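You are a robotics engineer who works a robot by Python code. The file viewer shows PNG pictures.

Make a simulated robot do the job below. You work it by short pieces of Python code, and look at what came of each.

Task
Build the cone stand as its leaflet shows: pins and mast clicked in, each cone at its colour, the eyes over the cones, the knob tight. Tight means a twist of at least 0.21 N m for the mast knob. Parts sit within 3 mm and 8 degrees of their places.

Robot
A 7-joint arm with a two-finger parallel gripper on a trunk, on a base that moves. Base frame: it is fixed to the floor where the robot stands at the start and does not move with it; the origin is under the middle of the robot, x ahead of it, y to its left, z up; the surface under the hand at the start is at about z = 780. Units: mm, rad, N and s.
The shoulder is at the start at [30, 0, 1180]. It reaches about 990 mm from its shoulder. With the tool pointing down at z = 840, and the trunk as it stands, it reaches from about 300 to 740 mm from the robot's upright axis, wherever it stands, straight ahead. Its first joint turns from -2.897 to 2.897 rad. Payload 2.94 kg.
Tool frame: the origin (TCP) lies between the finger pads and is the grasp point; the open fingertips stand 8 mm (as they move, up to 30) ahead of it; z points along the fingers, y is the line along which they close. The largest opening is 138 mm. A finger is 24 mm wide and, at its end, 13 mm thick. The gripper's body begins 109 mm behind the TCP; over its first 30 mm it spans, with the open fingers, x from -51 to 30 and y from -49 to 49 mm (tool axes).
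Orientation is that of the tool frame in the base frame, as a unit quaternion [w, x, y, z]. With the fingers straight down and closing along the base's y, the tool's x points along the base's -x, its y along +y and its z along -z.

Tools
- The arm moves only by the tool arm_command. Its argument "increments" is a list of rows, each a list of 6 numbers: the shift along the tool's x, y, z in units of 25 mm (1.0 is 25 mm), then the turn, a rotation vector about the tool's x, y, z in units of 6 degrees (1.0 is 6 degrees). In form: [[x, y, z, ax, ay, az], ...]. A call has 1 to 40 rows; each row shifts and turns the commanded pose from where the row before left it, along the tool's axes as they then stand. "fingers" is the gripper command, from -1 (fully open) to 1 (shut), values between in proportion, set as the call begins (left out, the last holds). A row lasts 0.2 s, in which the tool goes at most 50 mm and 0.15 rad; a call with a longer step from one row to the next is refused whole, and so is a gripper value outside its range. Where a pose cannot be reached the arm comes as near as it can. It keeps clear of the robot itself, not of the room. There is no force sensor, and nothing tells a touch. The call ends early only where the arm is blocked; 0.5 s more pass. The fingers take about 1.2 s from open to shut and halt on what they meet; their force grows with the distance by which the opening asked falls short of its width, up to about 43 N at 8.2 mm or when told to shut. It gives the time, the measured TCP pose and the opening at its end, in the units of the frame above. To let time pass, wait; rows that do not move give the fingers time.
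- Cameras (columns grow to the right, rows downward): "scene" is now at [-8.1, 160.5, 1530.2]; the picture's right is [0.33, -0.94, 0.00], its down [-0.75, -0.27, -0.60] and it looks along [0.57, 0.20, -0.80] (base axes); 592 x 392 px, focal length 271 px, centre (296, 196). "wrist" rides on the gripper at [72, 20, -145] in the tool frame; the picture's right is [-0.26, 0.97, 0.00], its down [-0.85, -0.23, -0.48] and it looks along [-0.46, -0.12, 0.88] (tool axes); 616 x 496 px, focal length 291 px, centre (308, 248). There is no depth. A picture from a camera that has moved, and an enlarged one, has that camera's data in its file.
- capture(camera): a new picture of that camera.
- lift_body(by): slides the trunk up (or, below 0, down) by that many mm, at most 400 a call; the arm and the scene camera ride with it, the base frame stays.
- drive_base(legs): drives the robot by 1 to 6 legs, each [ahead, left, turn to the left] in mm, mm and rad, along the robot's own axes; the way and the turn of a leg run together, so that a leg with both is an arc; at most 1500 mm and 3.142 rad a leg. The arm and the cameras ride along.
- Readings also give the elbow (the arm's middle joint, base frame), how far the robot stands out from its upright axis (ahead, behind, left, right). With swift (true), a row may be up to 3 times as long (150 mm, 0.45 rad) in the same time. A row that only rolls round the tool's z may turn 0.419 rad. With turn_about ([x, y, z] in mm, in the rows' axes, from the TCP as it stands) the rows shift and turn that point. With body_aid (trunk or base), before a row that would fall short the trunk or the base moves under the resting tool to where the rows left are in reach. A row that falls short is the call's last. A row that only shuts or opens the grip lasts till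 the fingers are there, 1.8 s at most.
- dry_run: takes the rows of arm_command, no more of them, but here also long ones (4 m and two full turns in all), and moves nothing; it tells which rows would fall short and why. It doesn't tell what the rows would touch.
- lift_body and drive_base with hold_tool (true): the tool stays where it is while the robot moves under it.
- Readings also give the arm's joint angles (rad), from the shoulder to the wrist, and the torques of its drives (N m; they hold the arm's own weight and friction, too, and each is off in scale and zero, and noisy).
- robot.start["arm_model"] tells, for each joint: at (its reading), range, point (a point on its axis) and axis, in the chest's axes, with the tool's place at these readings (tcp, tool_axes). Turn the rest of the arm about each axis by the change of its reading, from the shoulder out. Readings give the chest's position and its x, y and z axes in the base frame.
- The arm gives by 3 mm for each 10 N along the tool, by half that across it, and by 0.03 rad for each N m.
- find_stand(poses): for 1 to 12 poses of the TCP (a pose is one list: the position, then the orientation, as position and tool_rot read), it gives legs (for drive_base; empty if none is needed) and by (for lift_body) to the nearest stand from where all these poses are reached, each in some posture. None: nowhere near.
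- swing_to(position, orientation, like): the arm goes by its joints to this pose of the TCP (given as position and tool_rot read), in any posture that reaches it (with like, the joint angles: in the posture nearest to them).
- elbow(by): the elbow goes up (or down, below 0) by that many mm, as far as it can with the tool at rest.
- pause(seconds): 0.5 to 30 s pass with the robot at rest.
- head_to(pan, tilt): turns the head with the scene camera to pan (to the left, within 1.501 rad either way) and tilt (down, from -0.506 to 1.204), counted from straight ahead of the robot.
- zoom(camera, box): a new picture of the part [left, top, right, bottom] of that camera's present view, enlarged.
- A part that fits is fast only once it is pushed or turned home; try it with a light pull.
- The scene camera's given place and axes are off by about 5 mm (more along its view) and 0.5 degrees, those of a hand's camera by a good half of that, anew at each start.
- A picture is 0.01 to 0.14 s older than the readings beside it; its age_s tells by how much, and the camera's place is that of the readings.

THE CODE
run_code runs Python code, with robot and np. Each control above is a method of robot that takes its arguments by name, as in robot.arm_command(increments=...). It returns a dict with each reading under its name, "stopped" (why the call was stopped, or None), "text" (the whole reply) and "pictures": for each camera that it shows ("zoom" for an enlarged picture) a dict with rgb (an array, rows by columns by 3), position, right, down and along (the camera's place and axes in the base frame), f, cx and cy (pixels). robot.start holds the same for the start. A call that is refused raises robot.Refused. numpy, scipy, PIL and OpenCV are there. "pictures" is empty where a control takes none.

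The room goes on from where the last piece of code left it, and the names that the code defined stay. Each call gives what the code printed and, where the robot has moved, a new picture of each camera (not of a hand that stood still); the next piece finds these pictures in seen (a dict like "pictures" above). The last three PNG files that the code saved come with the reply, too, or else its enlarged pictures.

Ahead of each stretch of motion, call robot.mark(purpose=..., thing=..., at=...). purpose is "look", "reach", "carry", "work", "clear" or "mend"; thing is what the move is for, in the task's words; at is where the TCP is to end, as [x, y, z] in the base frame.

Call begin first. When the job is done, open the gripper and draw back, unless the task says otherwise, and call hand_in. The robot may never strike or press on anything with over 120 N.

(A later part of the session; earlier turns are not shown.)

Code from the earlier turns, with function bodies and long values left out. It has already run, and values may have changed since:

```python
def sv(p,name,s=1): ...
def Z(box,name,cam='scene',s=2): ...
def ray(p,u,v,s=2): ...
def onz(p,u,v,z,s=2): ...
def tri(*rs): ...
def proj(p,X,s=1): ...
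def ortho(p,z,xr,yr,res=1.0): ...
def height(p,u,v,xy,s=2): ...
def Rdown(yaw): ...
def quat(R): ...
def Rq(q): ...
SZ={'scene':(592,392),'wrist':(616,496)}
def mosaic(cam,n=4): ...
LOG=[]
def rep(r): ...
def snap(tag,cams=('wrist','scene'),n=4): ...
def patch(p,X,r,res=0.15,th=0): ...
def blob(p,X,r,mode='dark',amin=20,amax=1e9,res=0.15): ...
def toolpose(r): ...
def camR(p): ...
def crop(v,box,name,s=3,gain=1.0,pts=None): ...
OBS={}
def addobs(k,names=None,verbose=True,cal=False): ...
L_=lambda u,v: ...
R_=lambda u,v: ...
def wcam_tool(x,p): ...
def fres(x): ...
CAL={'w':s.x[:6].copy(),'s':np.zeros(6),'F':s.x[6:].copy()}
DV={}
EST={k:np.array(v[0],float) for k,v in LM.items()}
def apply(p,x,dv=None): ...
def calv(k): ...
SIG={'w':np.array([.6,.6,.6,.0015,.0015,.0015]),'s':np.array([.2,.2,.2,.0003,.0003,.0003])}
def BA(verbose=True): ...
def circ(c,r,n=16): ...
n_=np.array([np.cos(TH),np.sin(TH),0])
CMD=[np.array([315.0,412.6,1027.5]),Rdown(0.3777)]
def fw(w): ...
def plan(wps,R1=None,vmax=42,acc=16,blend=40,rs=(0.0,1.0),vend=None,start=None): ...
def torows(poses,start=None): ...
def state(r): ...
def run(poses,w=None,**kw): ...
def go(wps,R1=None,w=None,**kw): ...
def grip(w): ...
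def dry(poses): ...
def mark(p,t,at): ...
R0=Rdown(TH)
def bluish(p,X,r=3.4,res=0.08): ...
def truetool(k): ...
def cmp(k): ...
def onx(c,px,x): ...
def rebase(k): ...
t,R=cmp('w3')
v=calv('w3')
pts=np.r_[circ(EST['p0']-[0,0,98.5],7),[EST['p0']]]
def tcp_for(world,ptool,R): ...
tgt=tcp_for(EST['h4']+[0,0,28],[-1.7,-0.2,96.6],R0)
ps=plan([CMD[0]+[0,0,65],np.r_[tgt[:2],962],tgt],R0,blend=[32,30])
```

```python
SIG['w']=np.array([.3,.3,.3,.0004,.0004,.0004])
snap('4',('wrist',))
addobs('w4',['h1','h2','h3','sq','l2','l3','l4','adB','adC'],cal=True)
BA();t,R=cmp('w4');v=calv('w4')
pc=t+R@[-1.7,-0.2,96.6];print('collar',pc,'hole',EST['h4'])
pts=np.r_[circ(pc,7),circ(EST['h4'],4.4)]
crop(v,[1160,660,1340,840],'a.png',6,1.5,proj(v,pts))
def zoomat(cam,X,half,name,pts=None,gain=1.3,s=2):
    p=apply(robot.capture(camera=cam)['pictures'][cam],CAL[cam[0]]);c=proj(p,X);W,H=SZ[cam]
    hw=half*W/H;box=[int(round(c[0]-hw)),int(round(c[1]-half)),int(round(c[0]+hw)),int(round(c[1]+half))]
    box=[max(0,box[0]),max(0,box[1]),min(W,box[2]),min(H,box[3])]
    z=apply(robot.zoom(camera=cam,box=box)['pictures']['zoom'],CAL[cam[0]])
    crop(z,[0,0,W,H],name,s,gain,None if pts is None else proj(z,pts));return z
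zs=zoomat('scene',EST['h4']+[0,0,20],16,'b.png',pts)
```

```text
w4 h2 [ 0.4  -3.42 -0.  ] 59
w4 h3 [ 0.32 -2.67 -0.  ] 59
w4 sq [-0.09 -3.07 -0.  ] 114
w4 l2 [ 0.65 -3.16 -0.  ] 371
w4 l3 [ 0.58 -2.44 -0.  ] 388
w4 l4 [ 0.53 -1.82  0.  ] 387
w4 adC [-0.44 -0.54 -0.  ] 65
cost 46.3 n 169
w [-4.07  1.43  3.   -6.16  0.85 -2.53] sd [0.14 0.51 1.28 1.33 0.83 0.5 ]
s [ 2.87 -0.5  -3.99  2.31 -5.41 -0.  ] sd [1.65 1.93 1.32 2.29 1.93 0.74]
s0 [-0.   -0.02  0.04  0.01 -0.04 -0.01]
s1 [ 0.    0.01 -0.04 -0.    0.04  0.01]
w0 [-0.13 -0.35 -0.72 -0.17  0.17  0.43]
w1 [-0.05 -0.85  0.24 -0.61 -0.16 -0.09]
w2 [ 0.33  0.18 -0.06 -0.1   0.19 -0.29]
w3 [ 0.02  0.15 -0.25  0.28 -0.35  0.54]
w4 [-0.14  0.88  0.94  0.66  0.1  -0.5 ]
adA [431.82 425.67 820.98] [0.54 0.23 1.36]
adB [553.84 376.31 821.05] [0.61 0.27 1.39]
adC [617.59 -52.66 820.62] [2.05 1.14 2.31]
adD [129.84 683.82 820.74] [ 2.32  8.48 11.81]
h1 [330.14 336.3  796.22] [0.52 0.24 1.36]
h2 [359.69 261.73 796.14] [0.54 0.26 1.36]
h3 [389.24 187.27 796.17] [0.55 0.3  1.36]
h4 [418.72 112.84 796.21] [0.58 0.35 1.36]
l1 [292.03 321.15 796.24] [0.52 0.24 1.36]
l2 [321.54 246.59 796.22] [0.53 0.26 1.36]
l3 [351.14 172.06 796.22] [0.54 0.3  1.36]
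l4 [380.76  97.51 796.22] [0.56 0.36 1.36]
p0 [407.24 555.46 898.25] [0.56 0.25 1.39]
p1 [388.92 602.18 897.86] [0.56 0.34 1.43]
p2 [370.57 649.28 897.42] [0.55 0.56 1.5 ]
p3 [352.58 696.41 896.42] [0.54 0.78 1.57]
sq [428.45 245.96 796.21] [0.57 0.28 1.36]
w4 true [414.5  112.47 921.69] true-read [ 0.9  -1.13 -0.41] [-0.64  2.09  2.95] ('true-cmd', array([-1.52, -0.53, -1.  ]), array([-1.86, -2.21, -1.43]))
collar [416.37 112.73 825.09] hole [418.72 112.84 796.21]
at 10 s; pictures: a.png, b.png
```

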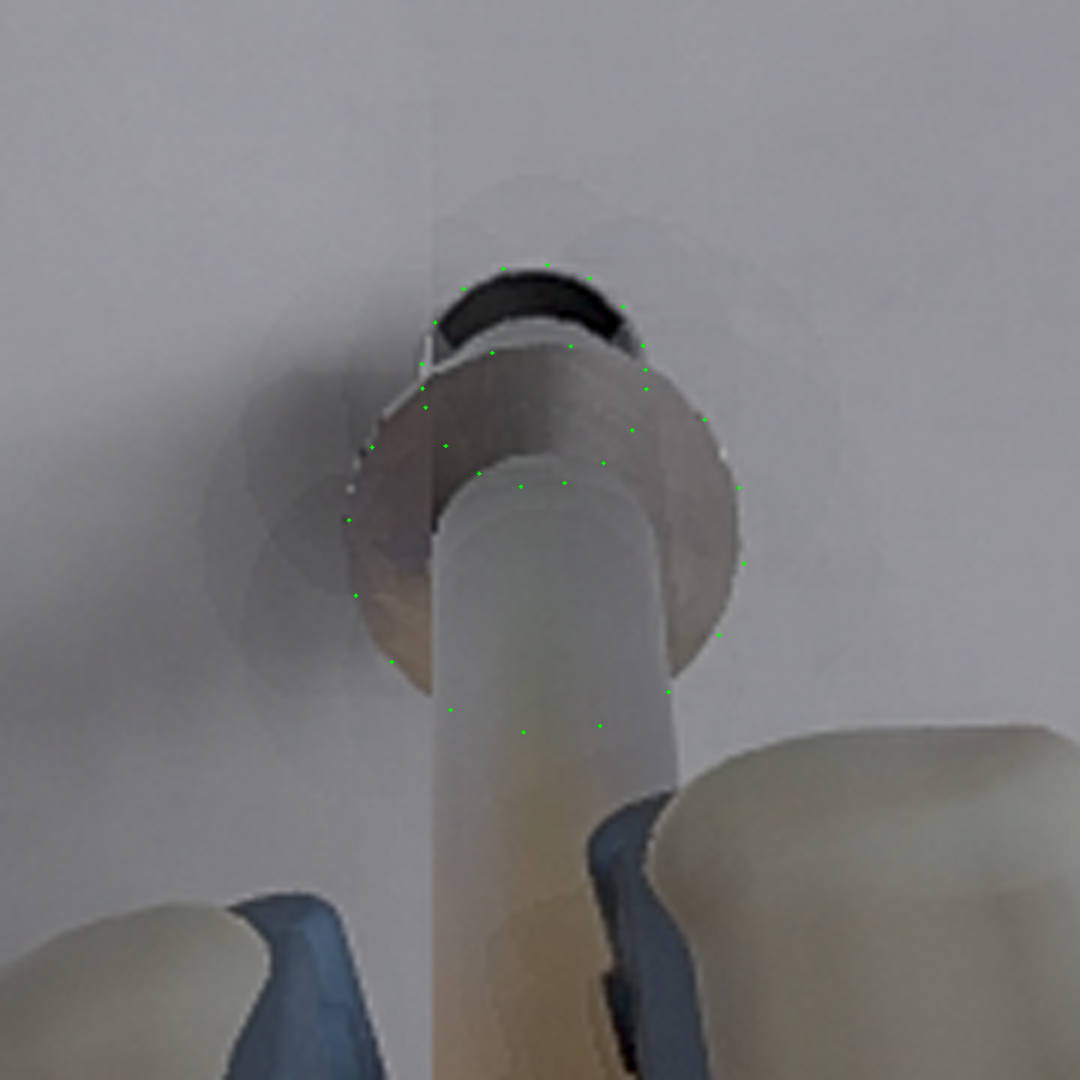

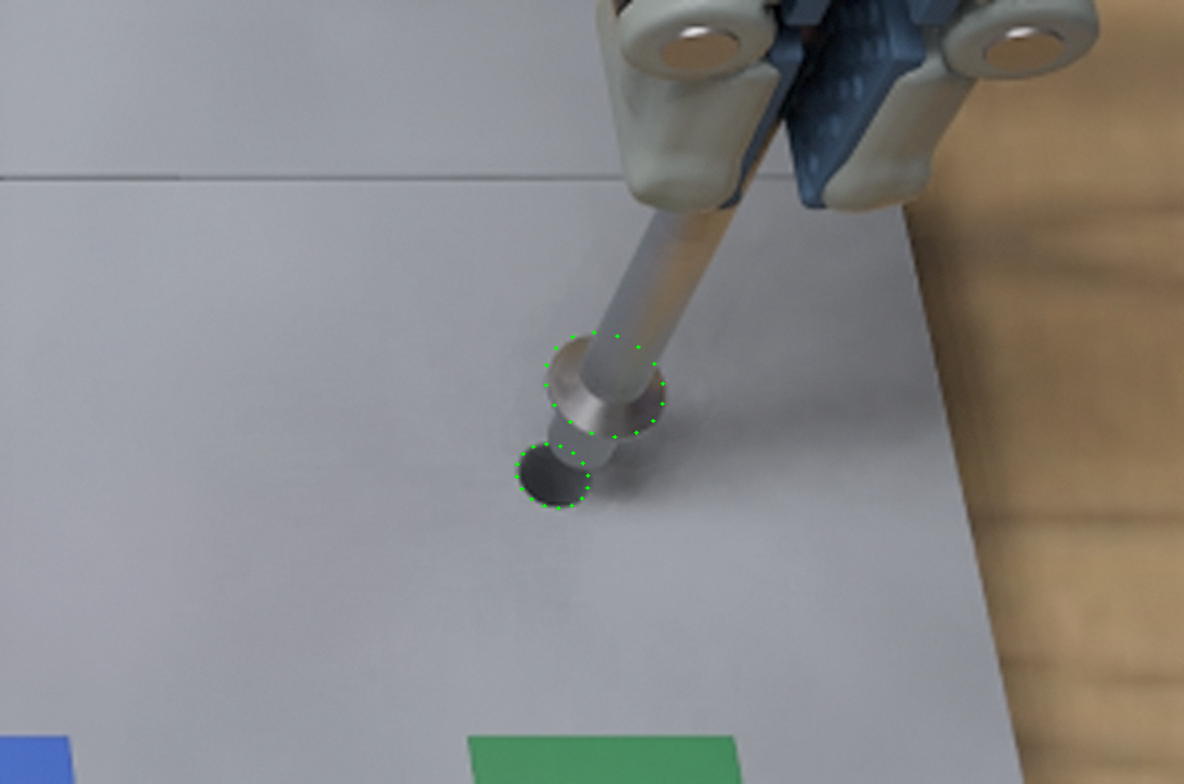

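```python
SIG['w']=np.array([.6,.6,.6,.0006,.0006,.0006]);BA(False);t,R=cmp('w4');print(EST['h4'],DV['w4'],t+R@[-1.7,-0.2,96.6])
rebase('w4')
tgt=tcp_for(EST['h4'],[-1.7,-0.2,96.6],R0);print(tgt)
mark('work','pin',tgt)
r=run([(tgt+[0,0,h],R0) for h in (24,20,17,14,11,8,6)])
zs=zoomat('scene',EST['h4']+[0,0,20],16,'b.png',circ(EST['h4'],4.4));zw=zoomat('wrist',EST['h4']+[0,0,10],25,'a.png',circ(EST['h4'],4.4))
```

```text
w4 true [414.39 112.69 921.88] true-read [ 0.79 -0.91 -0.22] [-0.64  2.12  2.61] ('true-cmd', array([-1.63, -0.31, -0.81]), array([-1.85, -2.18, -1.77]))
[418.33 113.02 796.88] [-0.26  1.12  1.13  0.    0.   -0.  ] [416.25 112.94 825.28]
[416.67 112.58 893.48]
t 11.8 pos [418.1 111.3 909.9] err [ 1.43 -1.28 10.42] rot err mrad [-0.47 -8.23 -6.35] grip 8.3 stop None
   q [0.246, 0.424, -0.038, 2.346, 0.042, 0.367, -0.316] tau [0.53, -6.85, -0.32, -1.07, -0.17, -0.3, 0.02] chest [50.6, 69.2, 1181.3]
at 12 s; pictures: scene, wrist, b.png, a.png
```

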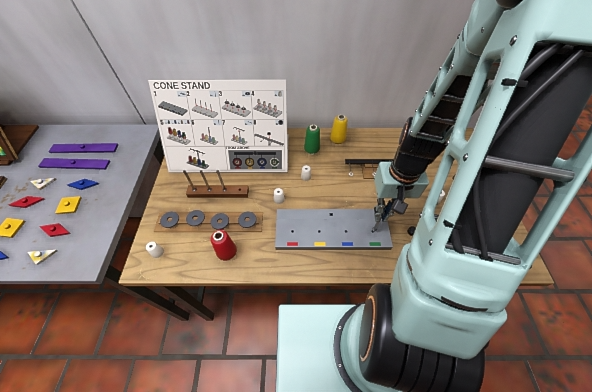

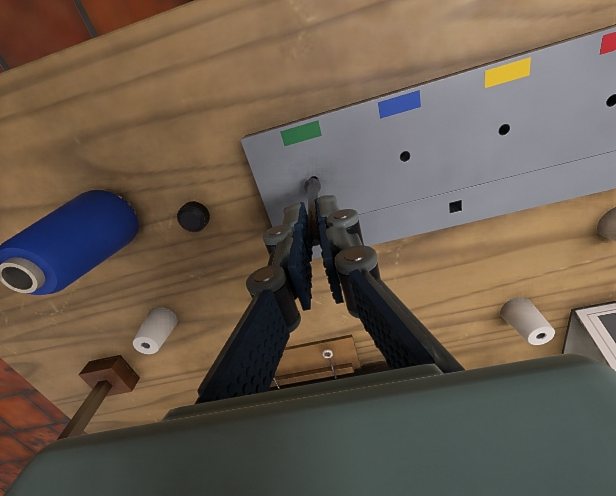

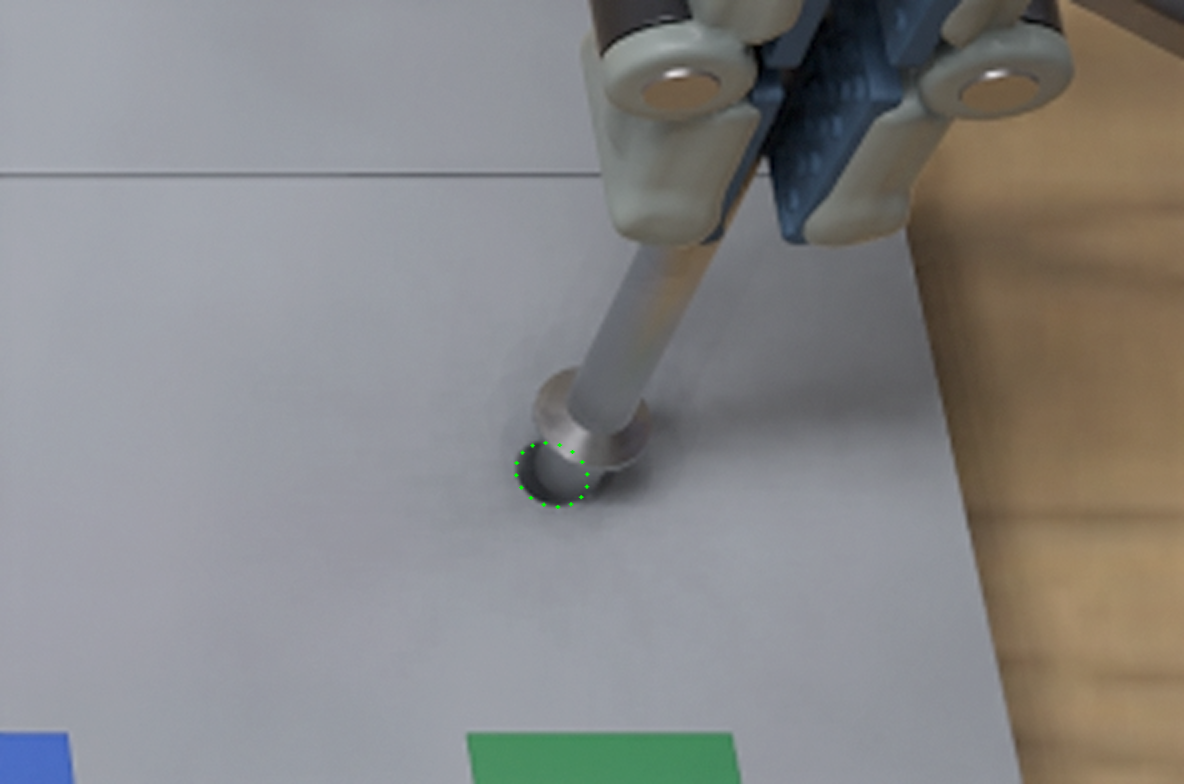

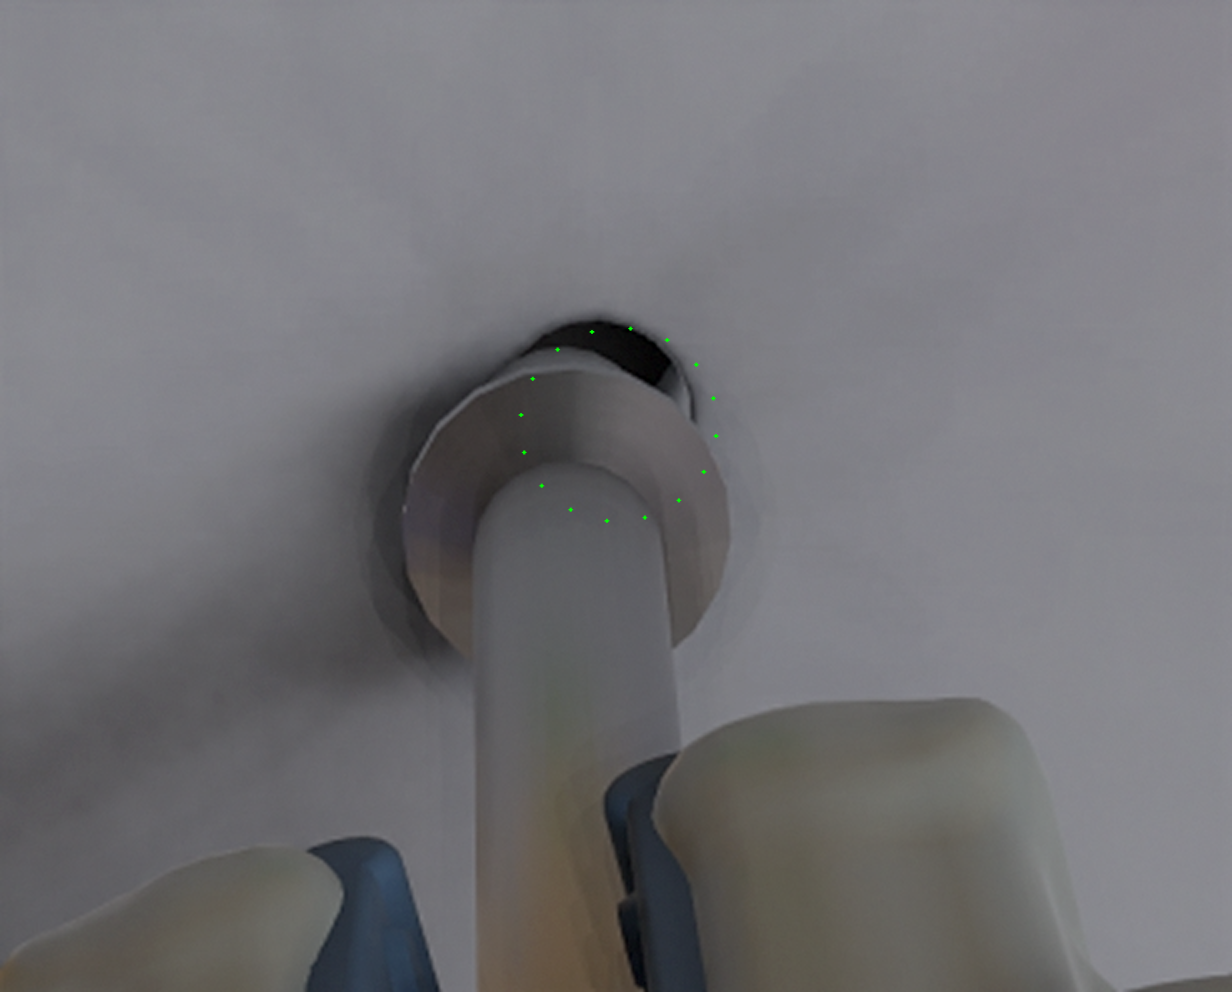

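```python
print(LOG[-1]['text'])
snap('5',('wrist',))
addobs('w5',['h2','h3','sq','l2','l3','l4','adB','adC'],cal=True)
BA();t,R=cmp('w5');v=calv('w5')
pc=t+R@[-1.7,-0.2,96.6];print('collar',pc,'hole',EST['h4'])
tip=t+R@[-1.7,-0.2,96.6+pc[2]-EST['h4'][2]];print(tip)
pts=np.r_[circ(pc,7),circ(EST['h4'],4.4),circ(tip,4)]
crop(v,[1160,660,1340,840],'a.png',6,1.5,proj(v,pts))
zs=zoomat('scene',EST['h4']+[0,0,10],10,'b.png',pts)
```

```text
clock: 11.8
position: [418.1, 111.3, 909.9]
tool_rot: [0.004, -0.184, 0.983, -0.001]
grip_width: 8.3
joint angles: [0.246, 0.424, -0.038, 2.346, 0.042, 0.367, -0.316]
joint torques: [0.53, -6.85, -0.32, -1.07, -0.17, -0.3, 0.02]
elbow: [258.6, 103.3, 1495.4]
joints allow a turn about the tool's z of: [4.363, -3.84]
trunk travel left (down, up): [-400.0, 54.0]
robot x, y, heading: [54.4, 69.3, 0.375]
stands out: [406.0, 283.0, 283.0, 283.0]
chest position: [50.6, 69.2, 1181.3]
chest axes: [[0.9295, 0.3689, 0.0012], [-0.3689, 0.9295, -0.0004], [-0.0012, 0.0, 1.0]]
head pan, tilt: [-0.002, 0.981]
w5 h2 [-0.43 -0.53  0.  ] 61
w5 h3 [-0.36 -0.79 -0.  ] 61
w5 sq [-0.24 -0.67  0.  ] 117
w5 l2 [-0.53 -0.49  0.  ] 391
w5 l3 [-0.5  -0.72 -0.  ] 398
w5 l4 [-0.44 -1.01  0.  ] 387
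w5 adB [ 0.28 -0.2  -0.  ] 63
w5 adC [-0.47 -1.33  0.  ] 66
cost 33.8 n 185
w [-3.95  1.42  2.62 -6.05  0.06 -2.36] sd [0.17 0.52 1.29 1.49 0.95 0.57]
s [ 2.01 -0.8  -4.39  1.94 -4.27  0.26] sd [1.68 1.94 1.41 2.33 1.97 0.77]
s0 [-0.01 -0.02  0.04  0.   -0.04 -0.01]
s1 [ 0.    0.01 -0.04  0.    0.04  0.01]
w0 [-0.26 -0.51 -0.61  0.02  0.07  0.48]
w1 [-0.13 -0.94  0.27 -0.47 -0.32 -0.13]
w2 [ 0.43  0.11 -0.09 -0.45  0.39 -0.45]
w3 [ 0.02 -0.1  -0.2   0.37 -0.47  0.56]
w4 [-0.36  0.76  1.29  0.97  0.42 -1.11]
w5 [ 0.32  0.72 -0.42 -0.29 -0.25  0.48]
adA [431.54 425.4  821.48] [0.59 0.33 1.36]
adB [553.47 376.   821.61] [0.64 0.35 1.39]
adC [616.98 -53.13 821.11] [1.93 1.1  2.14]
adD [129.91 683.75 821.01] [ 2.36  8.47 11.81]
h1 [329.84 336.12 796.82] [0.58 0.31 1.36]
h2 [359.33 261.57 796.78] [0.59 0.32 1.36]
h3 [388.83 187.1  796.79] [0.6  0.34 1.36]
h4 [418.27 112.67 796.84] [0.62 0.39 1.36]
l1 [291.73 320.99 796.87] [0.58 0.32 1.36]
l2 [321.18 246.49 796.88] [0.58 0.32 1.36]
l3 [350.71 171.95 796.87] [0.59 0.35 1.36]
l4 [380.29  97.36 796.85] [0.6  0.4  1.36]
p0 [407.1  555.25 898.54] [0.61 0.38 1.4 ]
p1 [388.79 601.97 898.14] [0.62 0.47 1.44]
p2 [370.41 648.94 897.87] [0.62 0.66 1.52]
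p3 [352.51 696.06 896.79] [0.62 0.86 1.59]
sq [428.07 245.73 796.82] [0.61 0.33 1.36]
w5 true [417.64 111.19 908.09] true-read [-0.46 -0.11 -1.81] [0.11 1.36 3.14] ('true-cmd', array([ 0.97, -1.39,  8.61]), array([-0.35, -6.87, -3.21]))
collar [419.96 111.59 811.5 ] hole [418.27 112.67 796.84]
[420.06 111.59 796.84]
at 12 s; pictures: a.png, b.png
```

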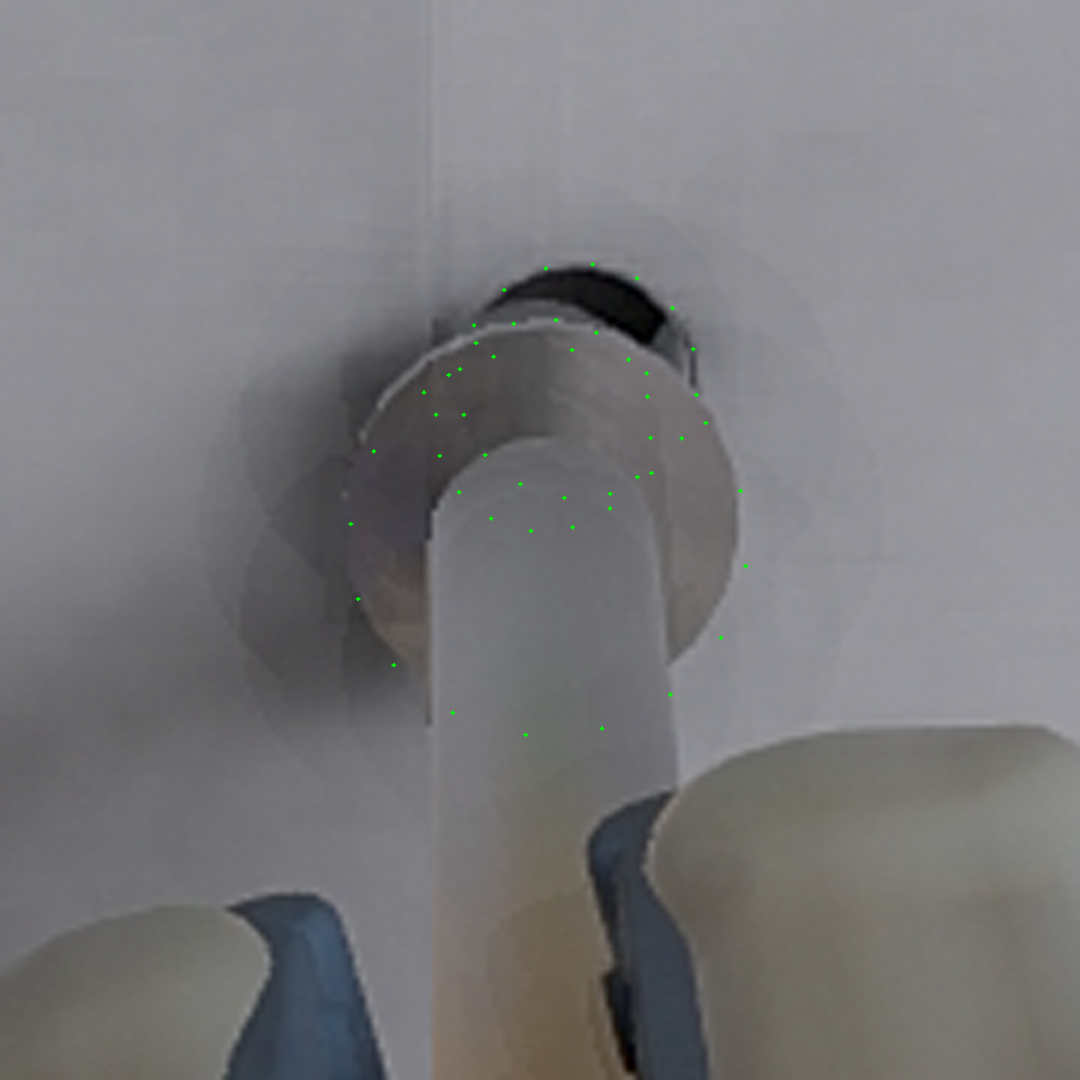

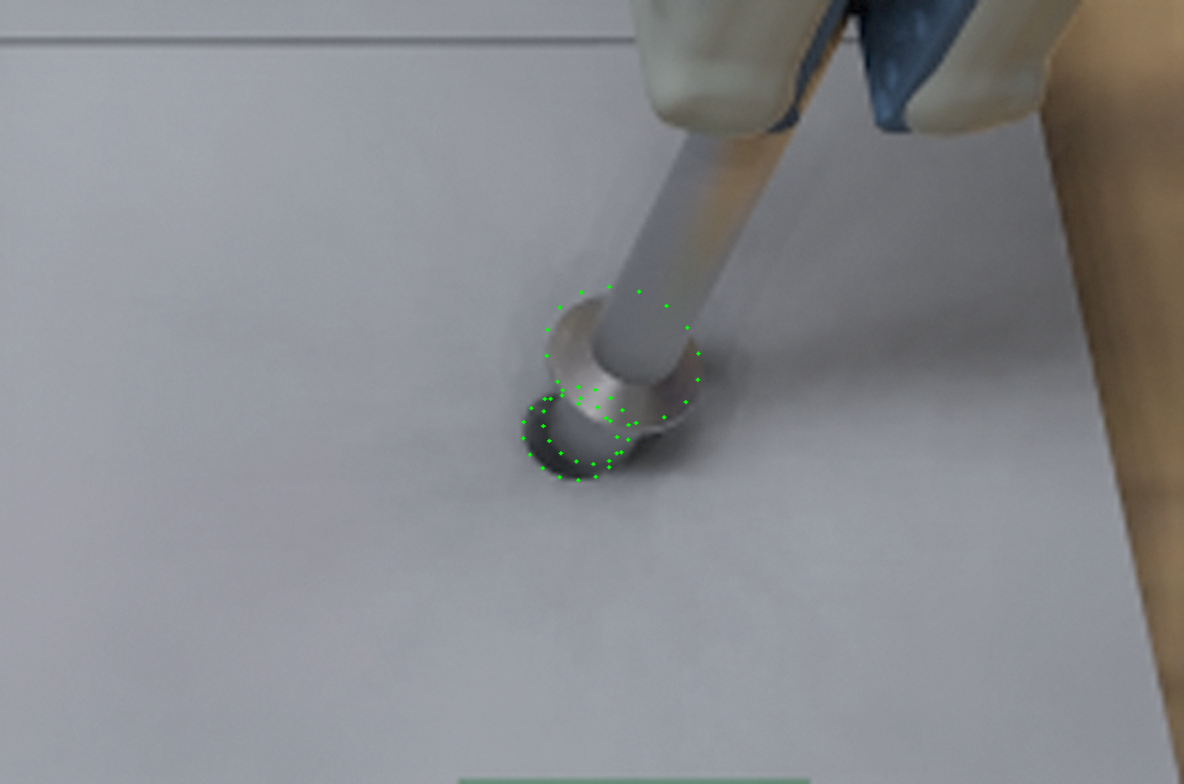

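```python
mark('mend','pin',CMD[0]+[-1.3,1.3,10.5])
c=CMD[0].copy()
r=run([(c+[0,0,6],R0),(c+[-0.6,0.6,10.5],R0),(c+[-1.3,1.3,10.5],R0)])
def quickview(tag,names,n=4):
    snap(tag,('wrist',),n);k='w'+tag
    addobs(k,names,cal=True,verbose=False);BA(False);return cmp(k)
t,R=quickview('6',['h2','h3','sq','l2','l3','l4','adB','adC']);v=calv('w6');print(DV['w6'])
pc=t+R@[-1.7,-0.2,96.6];print('collar',pc,'hole',EST['h4'])
pts=np.r_[circ(pc,7),circ(EST['h4'],4.4)]
crop(v,[1160,660,1340,840],'a.png',6,1.5,proj(v,pts))
zs=zoomat('scene',EST['h4']+[0,0,10],10,'b.png',pts)
```

```text
t 12.7 pos [415.6 114.9 912.6] err [0.23 1.02 2.62] rot err mrad [-1.59 -2.34 -4.38] grip 8.3 stop None
   q [0.239, 0.41, -0.04, 2.353, 0.04, 0.379, -0.307] tau [0.47, -12.49, -0.3, -4.02, -0.11, -0.19, 0.01] chest [53.4, 69.1, 1179.5]
w6 true [415.44 112.9  911.54] true-read [-0.16 -2.   -1.06] [0.62 0.01 1.86] ('true-cmd', array([ 0.06, -0.99,  1.57]), array([-0.97, -2.33, -2.53]))
[ 0.67 -0.55 -1.11 -0.    0.   -0.  ]
collar [417.32 113.24 814.94] hole [418.   112.83 797.32]
at 13 s; pictures: scene, wrist, a.png, b.png
```

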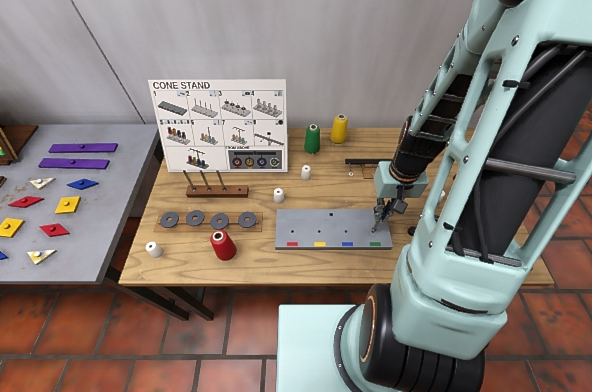

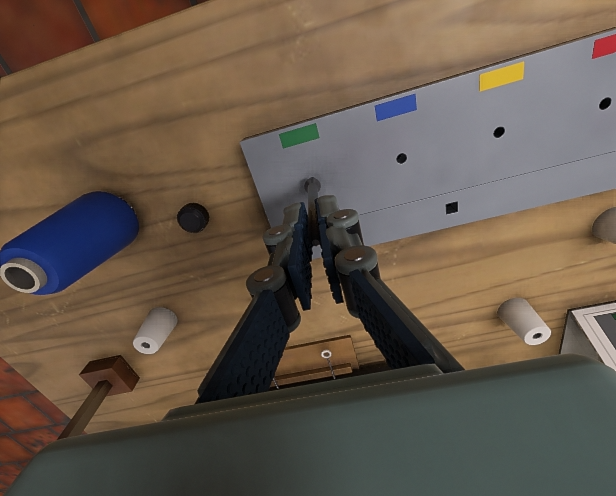

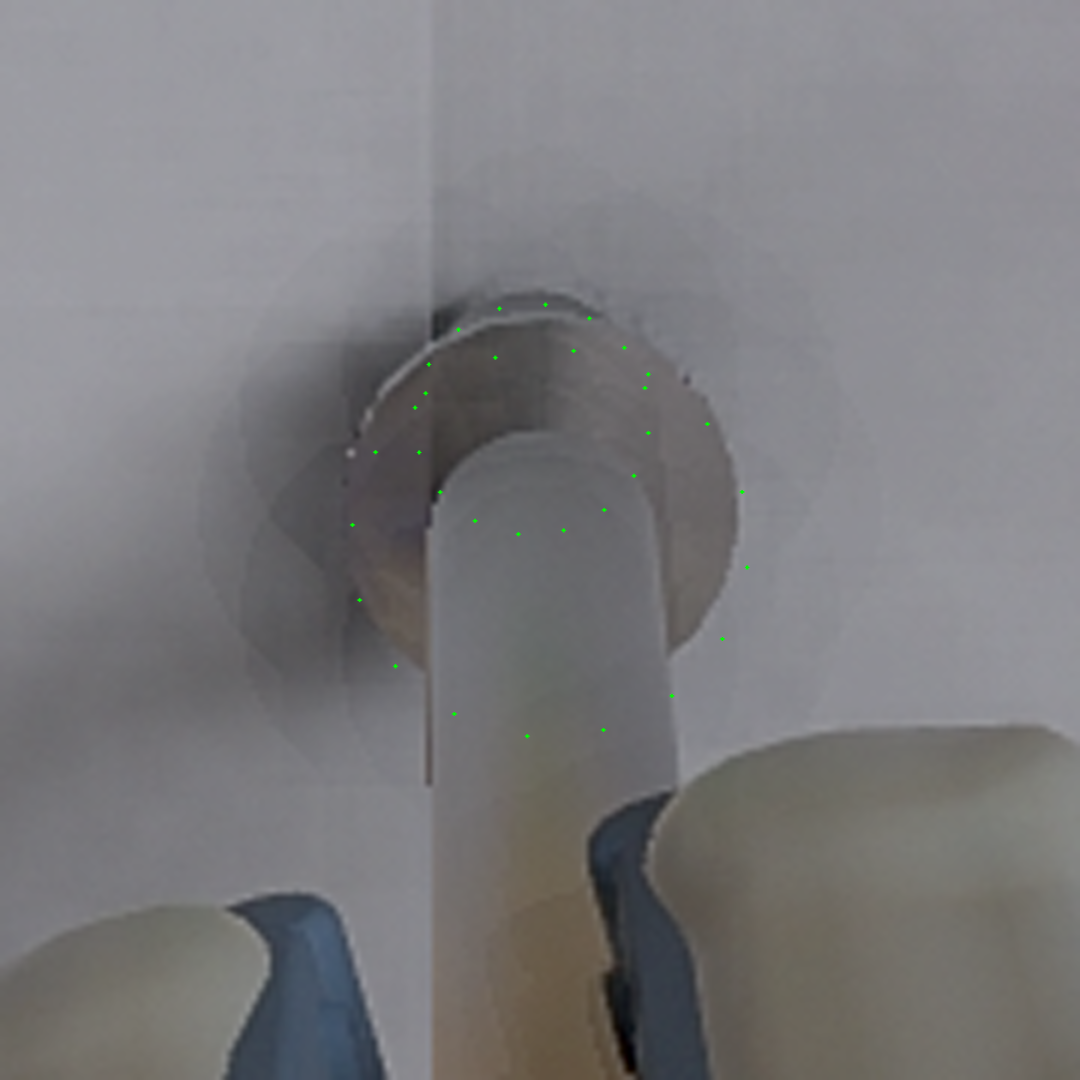

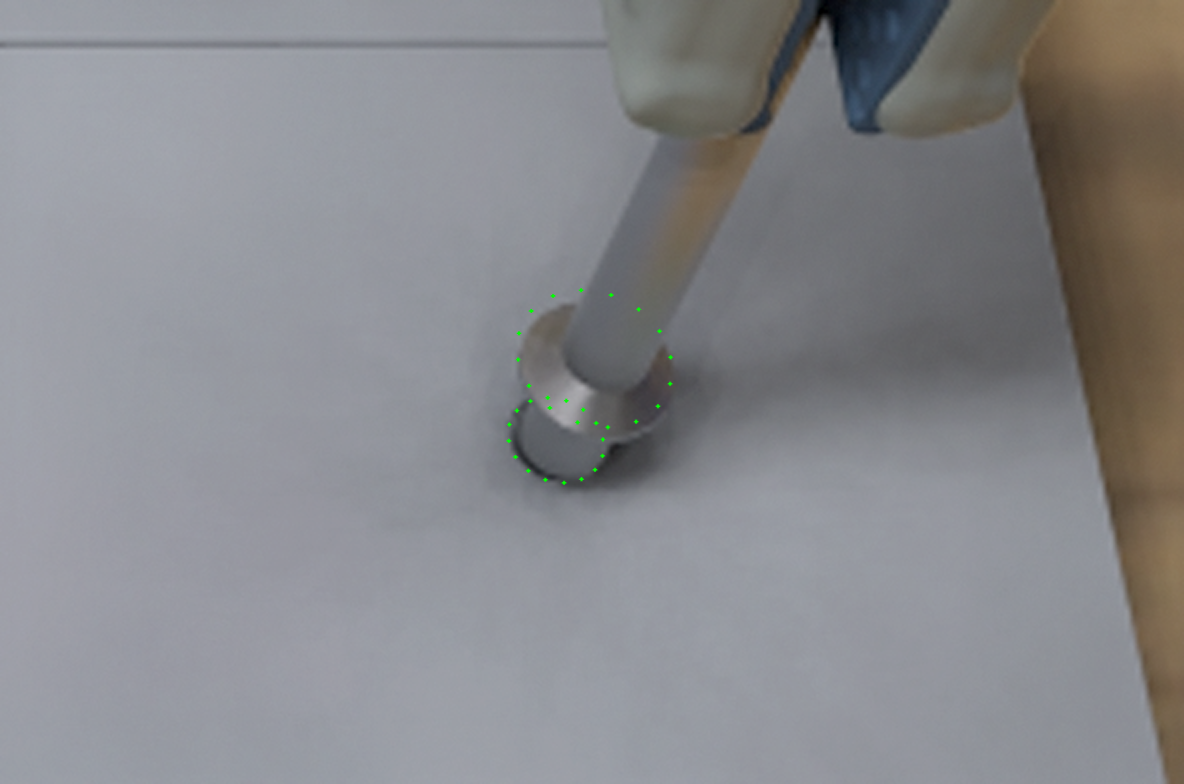

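```python
c=CMD[0].copy()
mark('work','pin',[417.3,113,894])
r=run([(c+[1.7,0.1,0],R0),(c+[1.7,0.1,-1.5],R0),(c+[1.7,0.1,-3.5],R0),(c+[1.7,0.1,-5.5],R0)])
t,R=quickview('7',['h2','h3','sq','l2','l3','l4','adB','adC']);v=calv('w7');print(DV['w7'])
pc=t+R@[-0.7,-0.4,96.6];print('collar',pc,'hole',EST['h4'])
pts=np.r_[circ(pc,7),circ(EST['h4'],4.4)]
crop(v,[1160,660,1340,840],'a.png',6,1.5,proj(v,pts))
zs=zoomat('scene',EST['h4']+[0,0,10],10,'b.png',pts)
```

```text
t 13.9 pos [417.4 114.7 906.9] err [0.33 0.72 2.42] rot err mrad [-3.18 -4.68 -4.38] grip 8.3 stop None
   q [0.237, 0.428, -0.04, 2.349, 0.04, 0.361, -0.307] tau [0.77, -12.83, 0.37, -3.52, 0.05, 0.25, -0.02] chest [53.4, 69.1, 1179.6]
w7 true [417.21 113.33 906.18] true-read [-0.19 -1.37 -0.72] [0.34 1.01 2.  ] ('true-cmd', array([ 0.14, -0.65,  1.7 ]), array([-2.84, -3.67, -2.38]))
[-0.35 -0.24  0.04 -0.   -0.    0.  ]
collar [418.36 112.94 809.58] hole [418.05 112.91 797.4 ]
at 14 s; pictures: scene, wrist, a.png, b.png
```

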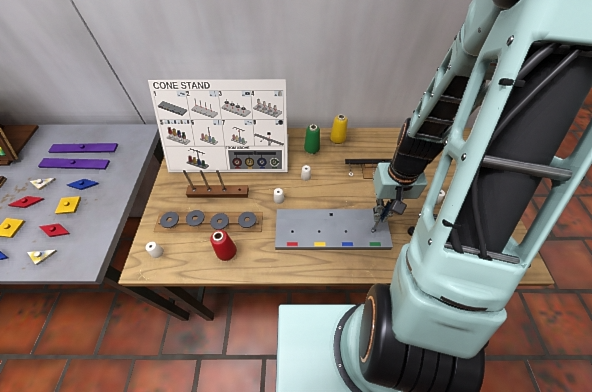

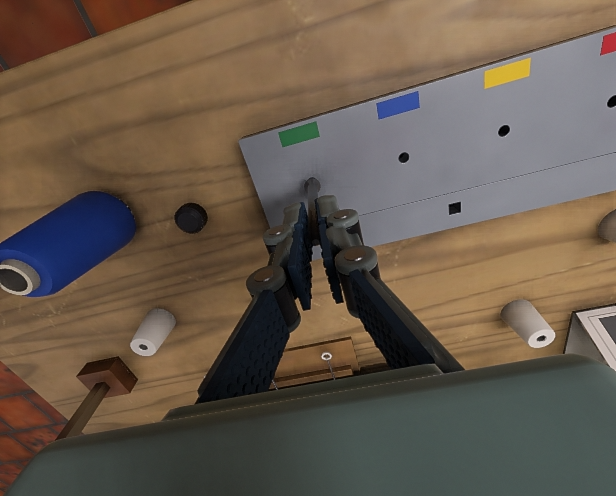

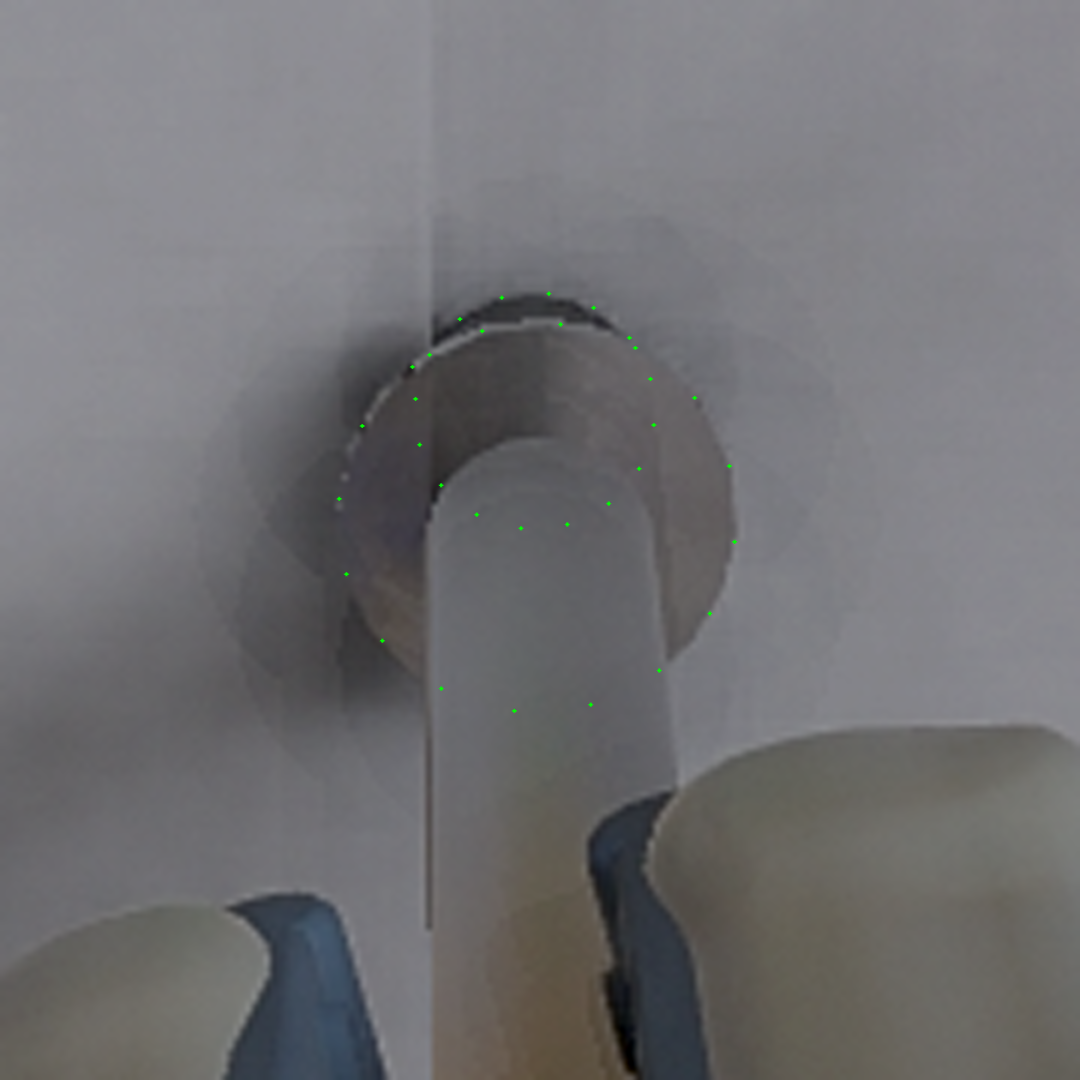

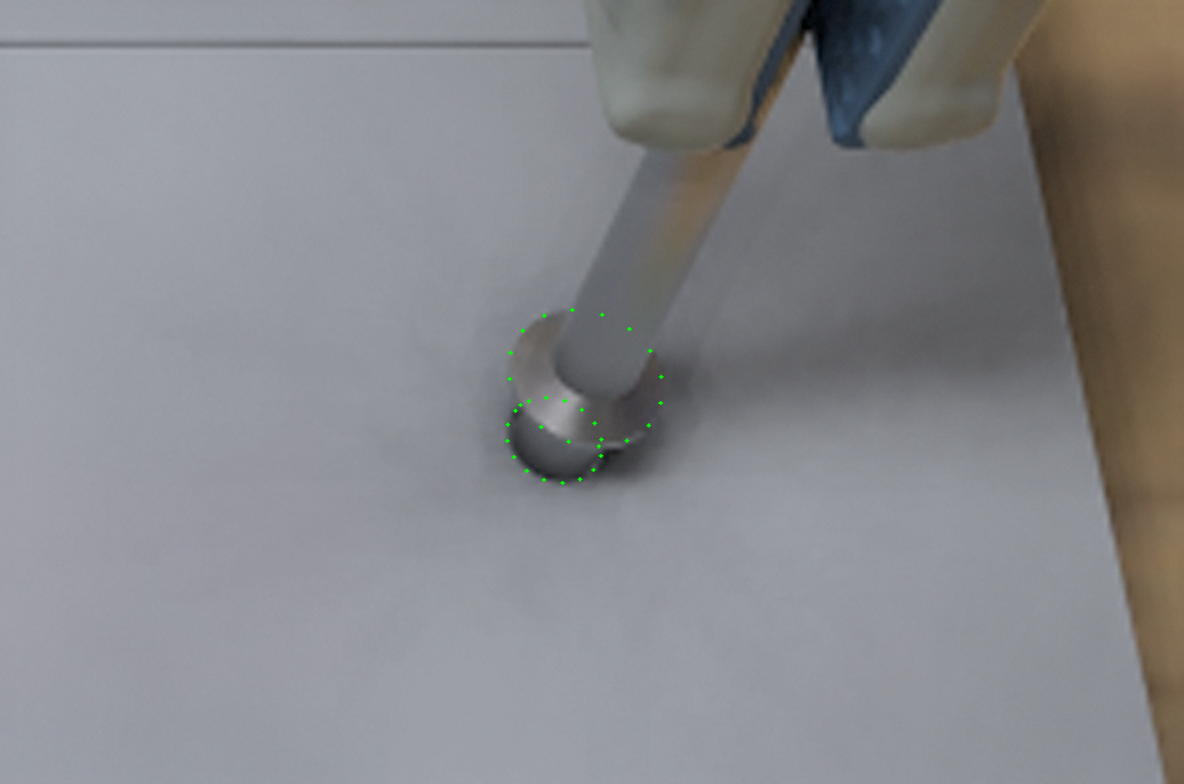

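```python
cmp('w4')
c=CMD[0].copy()
r=run([(c+[0,0,-h]-n_*max(0,h-12)*0.1,R0) for h in (4,8,12,16,19,22)])
t,R=quickview('8',['h2','h3','sq','l2','l3','l4','adB','adC']);v=calv('w8');print(DV['w8'])
pc=t+R@[-0.7,-0.4,96.6];print('collar',pc,'hole',EST['h4'])
pts=np.r_[circ(EST['h4'],7)]
crop(v,[1100,660,1400,1060],'a.png',3,1.5,proj(v,np.r_[pts,[EST['h4']+[0,0,98.5]]]))
zs=zoomat('scene',EST['h4']+[0,0,10],10,'b.png',pts)
```

```text
w4 true [414.12 112.66 922.34] true-read [ 0.52 -0.94  0.24] [-0.02  2.62  2.64] ('true-cmd', array([-1.89, -0.33, -0.35]), array([-1.23, -1.69, -1.74]))
t 15.5 pos [417.3 112.6 893.2] err [ 1.16 -1.02 10.72] rot err mrad [ 1.87 -9.82 -4.38] grip 8.3 stop None
   q [0.25, 0.471, -0.031, 2.347, 0.045, 0.316, -0.316] tau [0.97, -5.53, 0.14, -1.11, -0.1, -0.14, -0.02] chest [51.9, 68.6, 1179.8]
w8 true [416.87 112.67 892.31] true-read [-0.43  0.07 -0.89] [-0.49  2.25  1.54] ('true-cmd', array([ 0.73, -0.95,  9.83]), array([ 1.38, -7.57, -2.84]))
[ 0.55 -0.68  0.45 -0.   -0.    0.  ]
collar [418.4  112.68 795.72] hole [417.9  113.07 797.49]
at 15 s; pictures: scene, wrist, a.png, b.png
```

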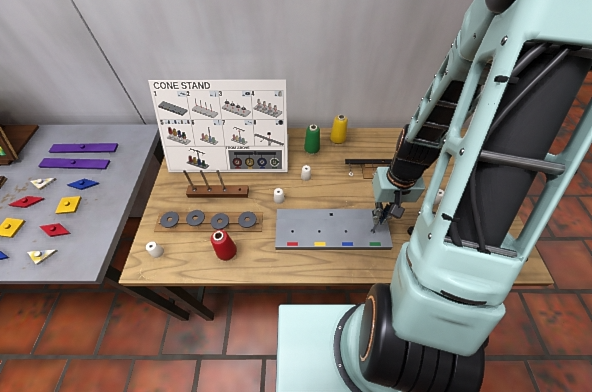

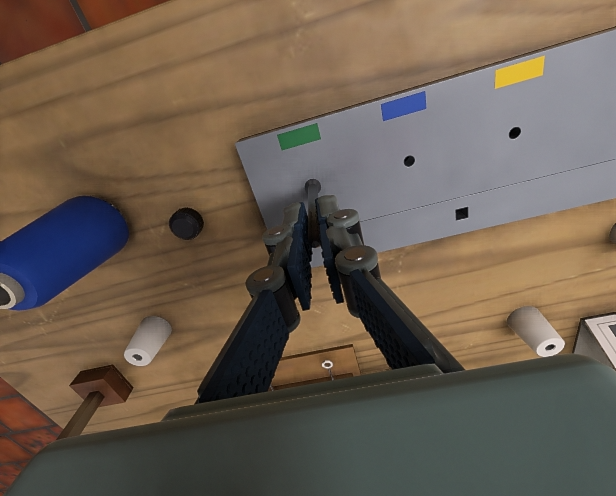

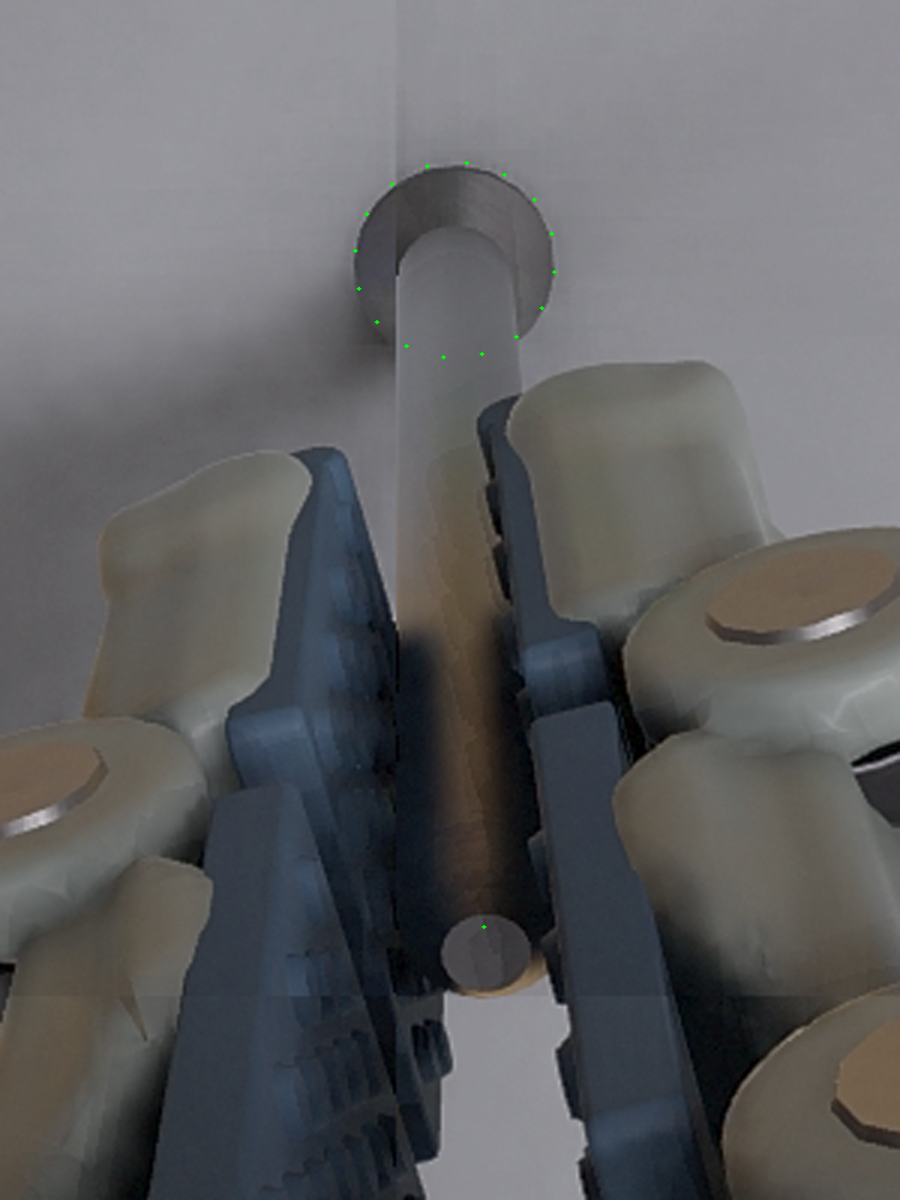

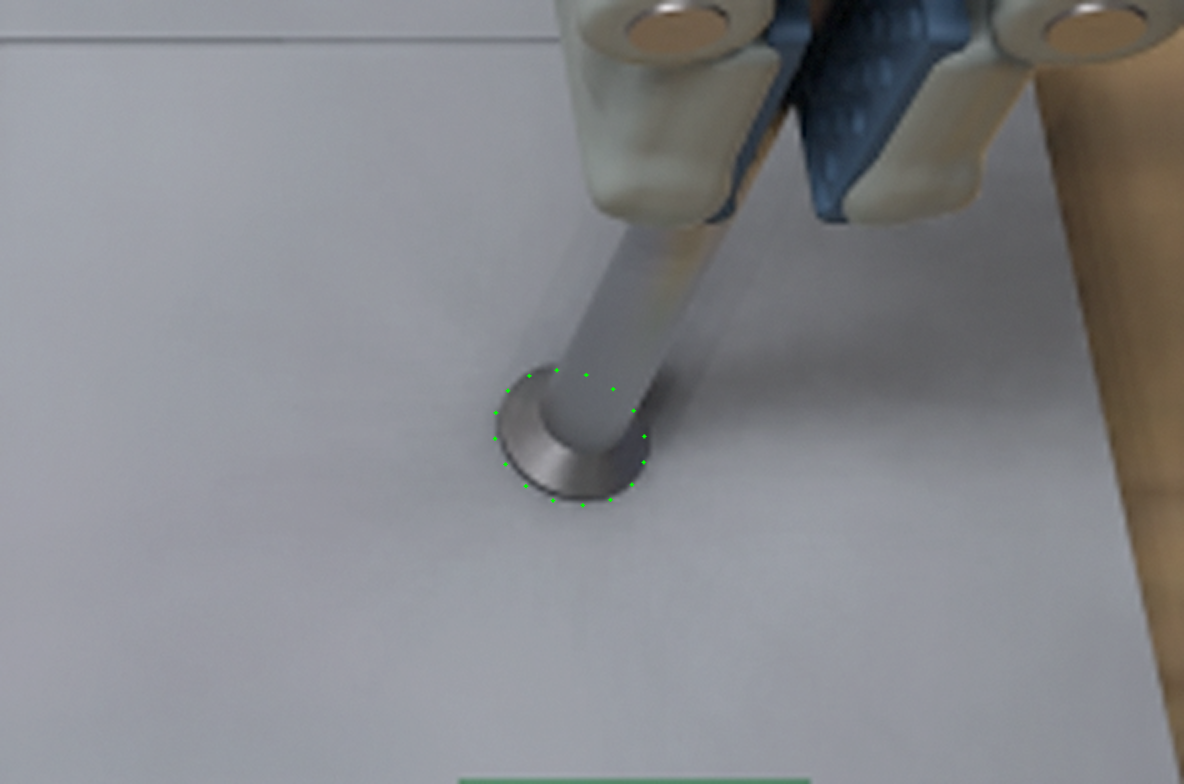

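```python
r=run([(np.r_[c[:2],z],R0) for z in (888,892,894.5)])
t,R=quickview('9',['h2','h3','sq','l2','l3','l4','adB','adC']);v=calv('w9');print(DV['w9'])
pts=np.r_[circ(EST['h4'],7)]
crop(v,[1100,660,1400,1060],'a.png',3,1.5,proj(v,np.r_[pts,[EST['h4']+[0,0,98.5]]]))
zs=zoomat('scene',EST['h4']+[0,0,10],10,'b.png',pts)
```

```text
t 16.3 pos [417.4 112.6 893.7] err [ 0.33 -1.38 -0.8 ] rot err mrad [ 0.37 -1.96 -4.38] grip 8.3 stop None
   q [0.246, 0.466, -0.035, 2.349, 0.044, 0.325, -0.314] tau [0.45, -17.09, -0.51, -4.81, -0.11, 0.32, 0.03] chest [53.1, 68.4, 1178.8]
w9 true [416.77 112.9  892.07] true-read [-0.63  0.3  -1.63] [-1.33  0.12  1.13] ('true-cmd', array([-0.3 , -1.09, -2.43]), array([-0.96, -1.85, -3.25]))
[ 0.77 -0.69 -0.36  0.   -0.    0.  ]
at 16 s; pictures: scene, wrist, a.png, b.png
```

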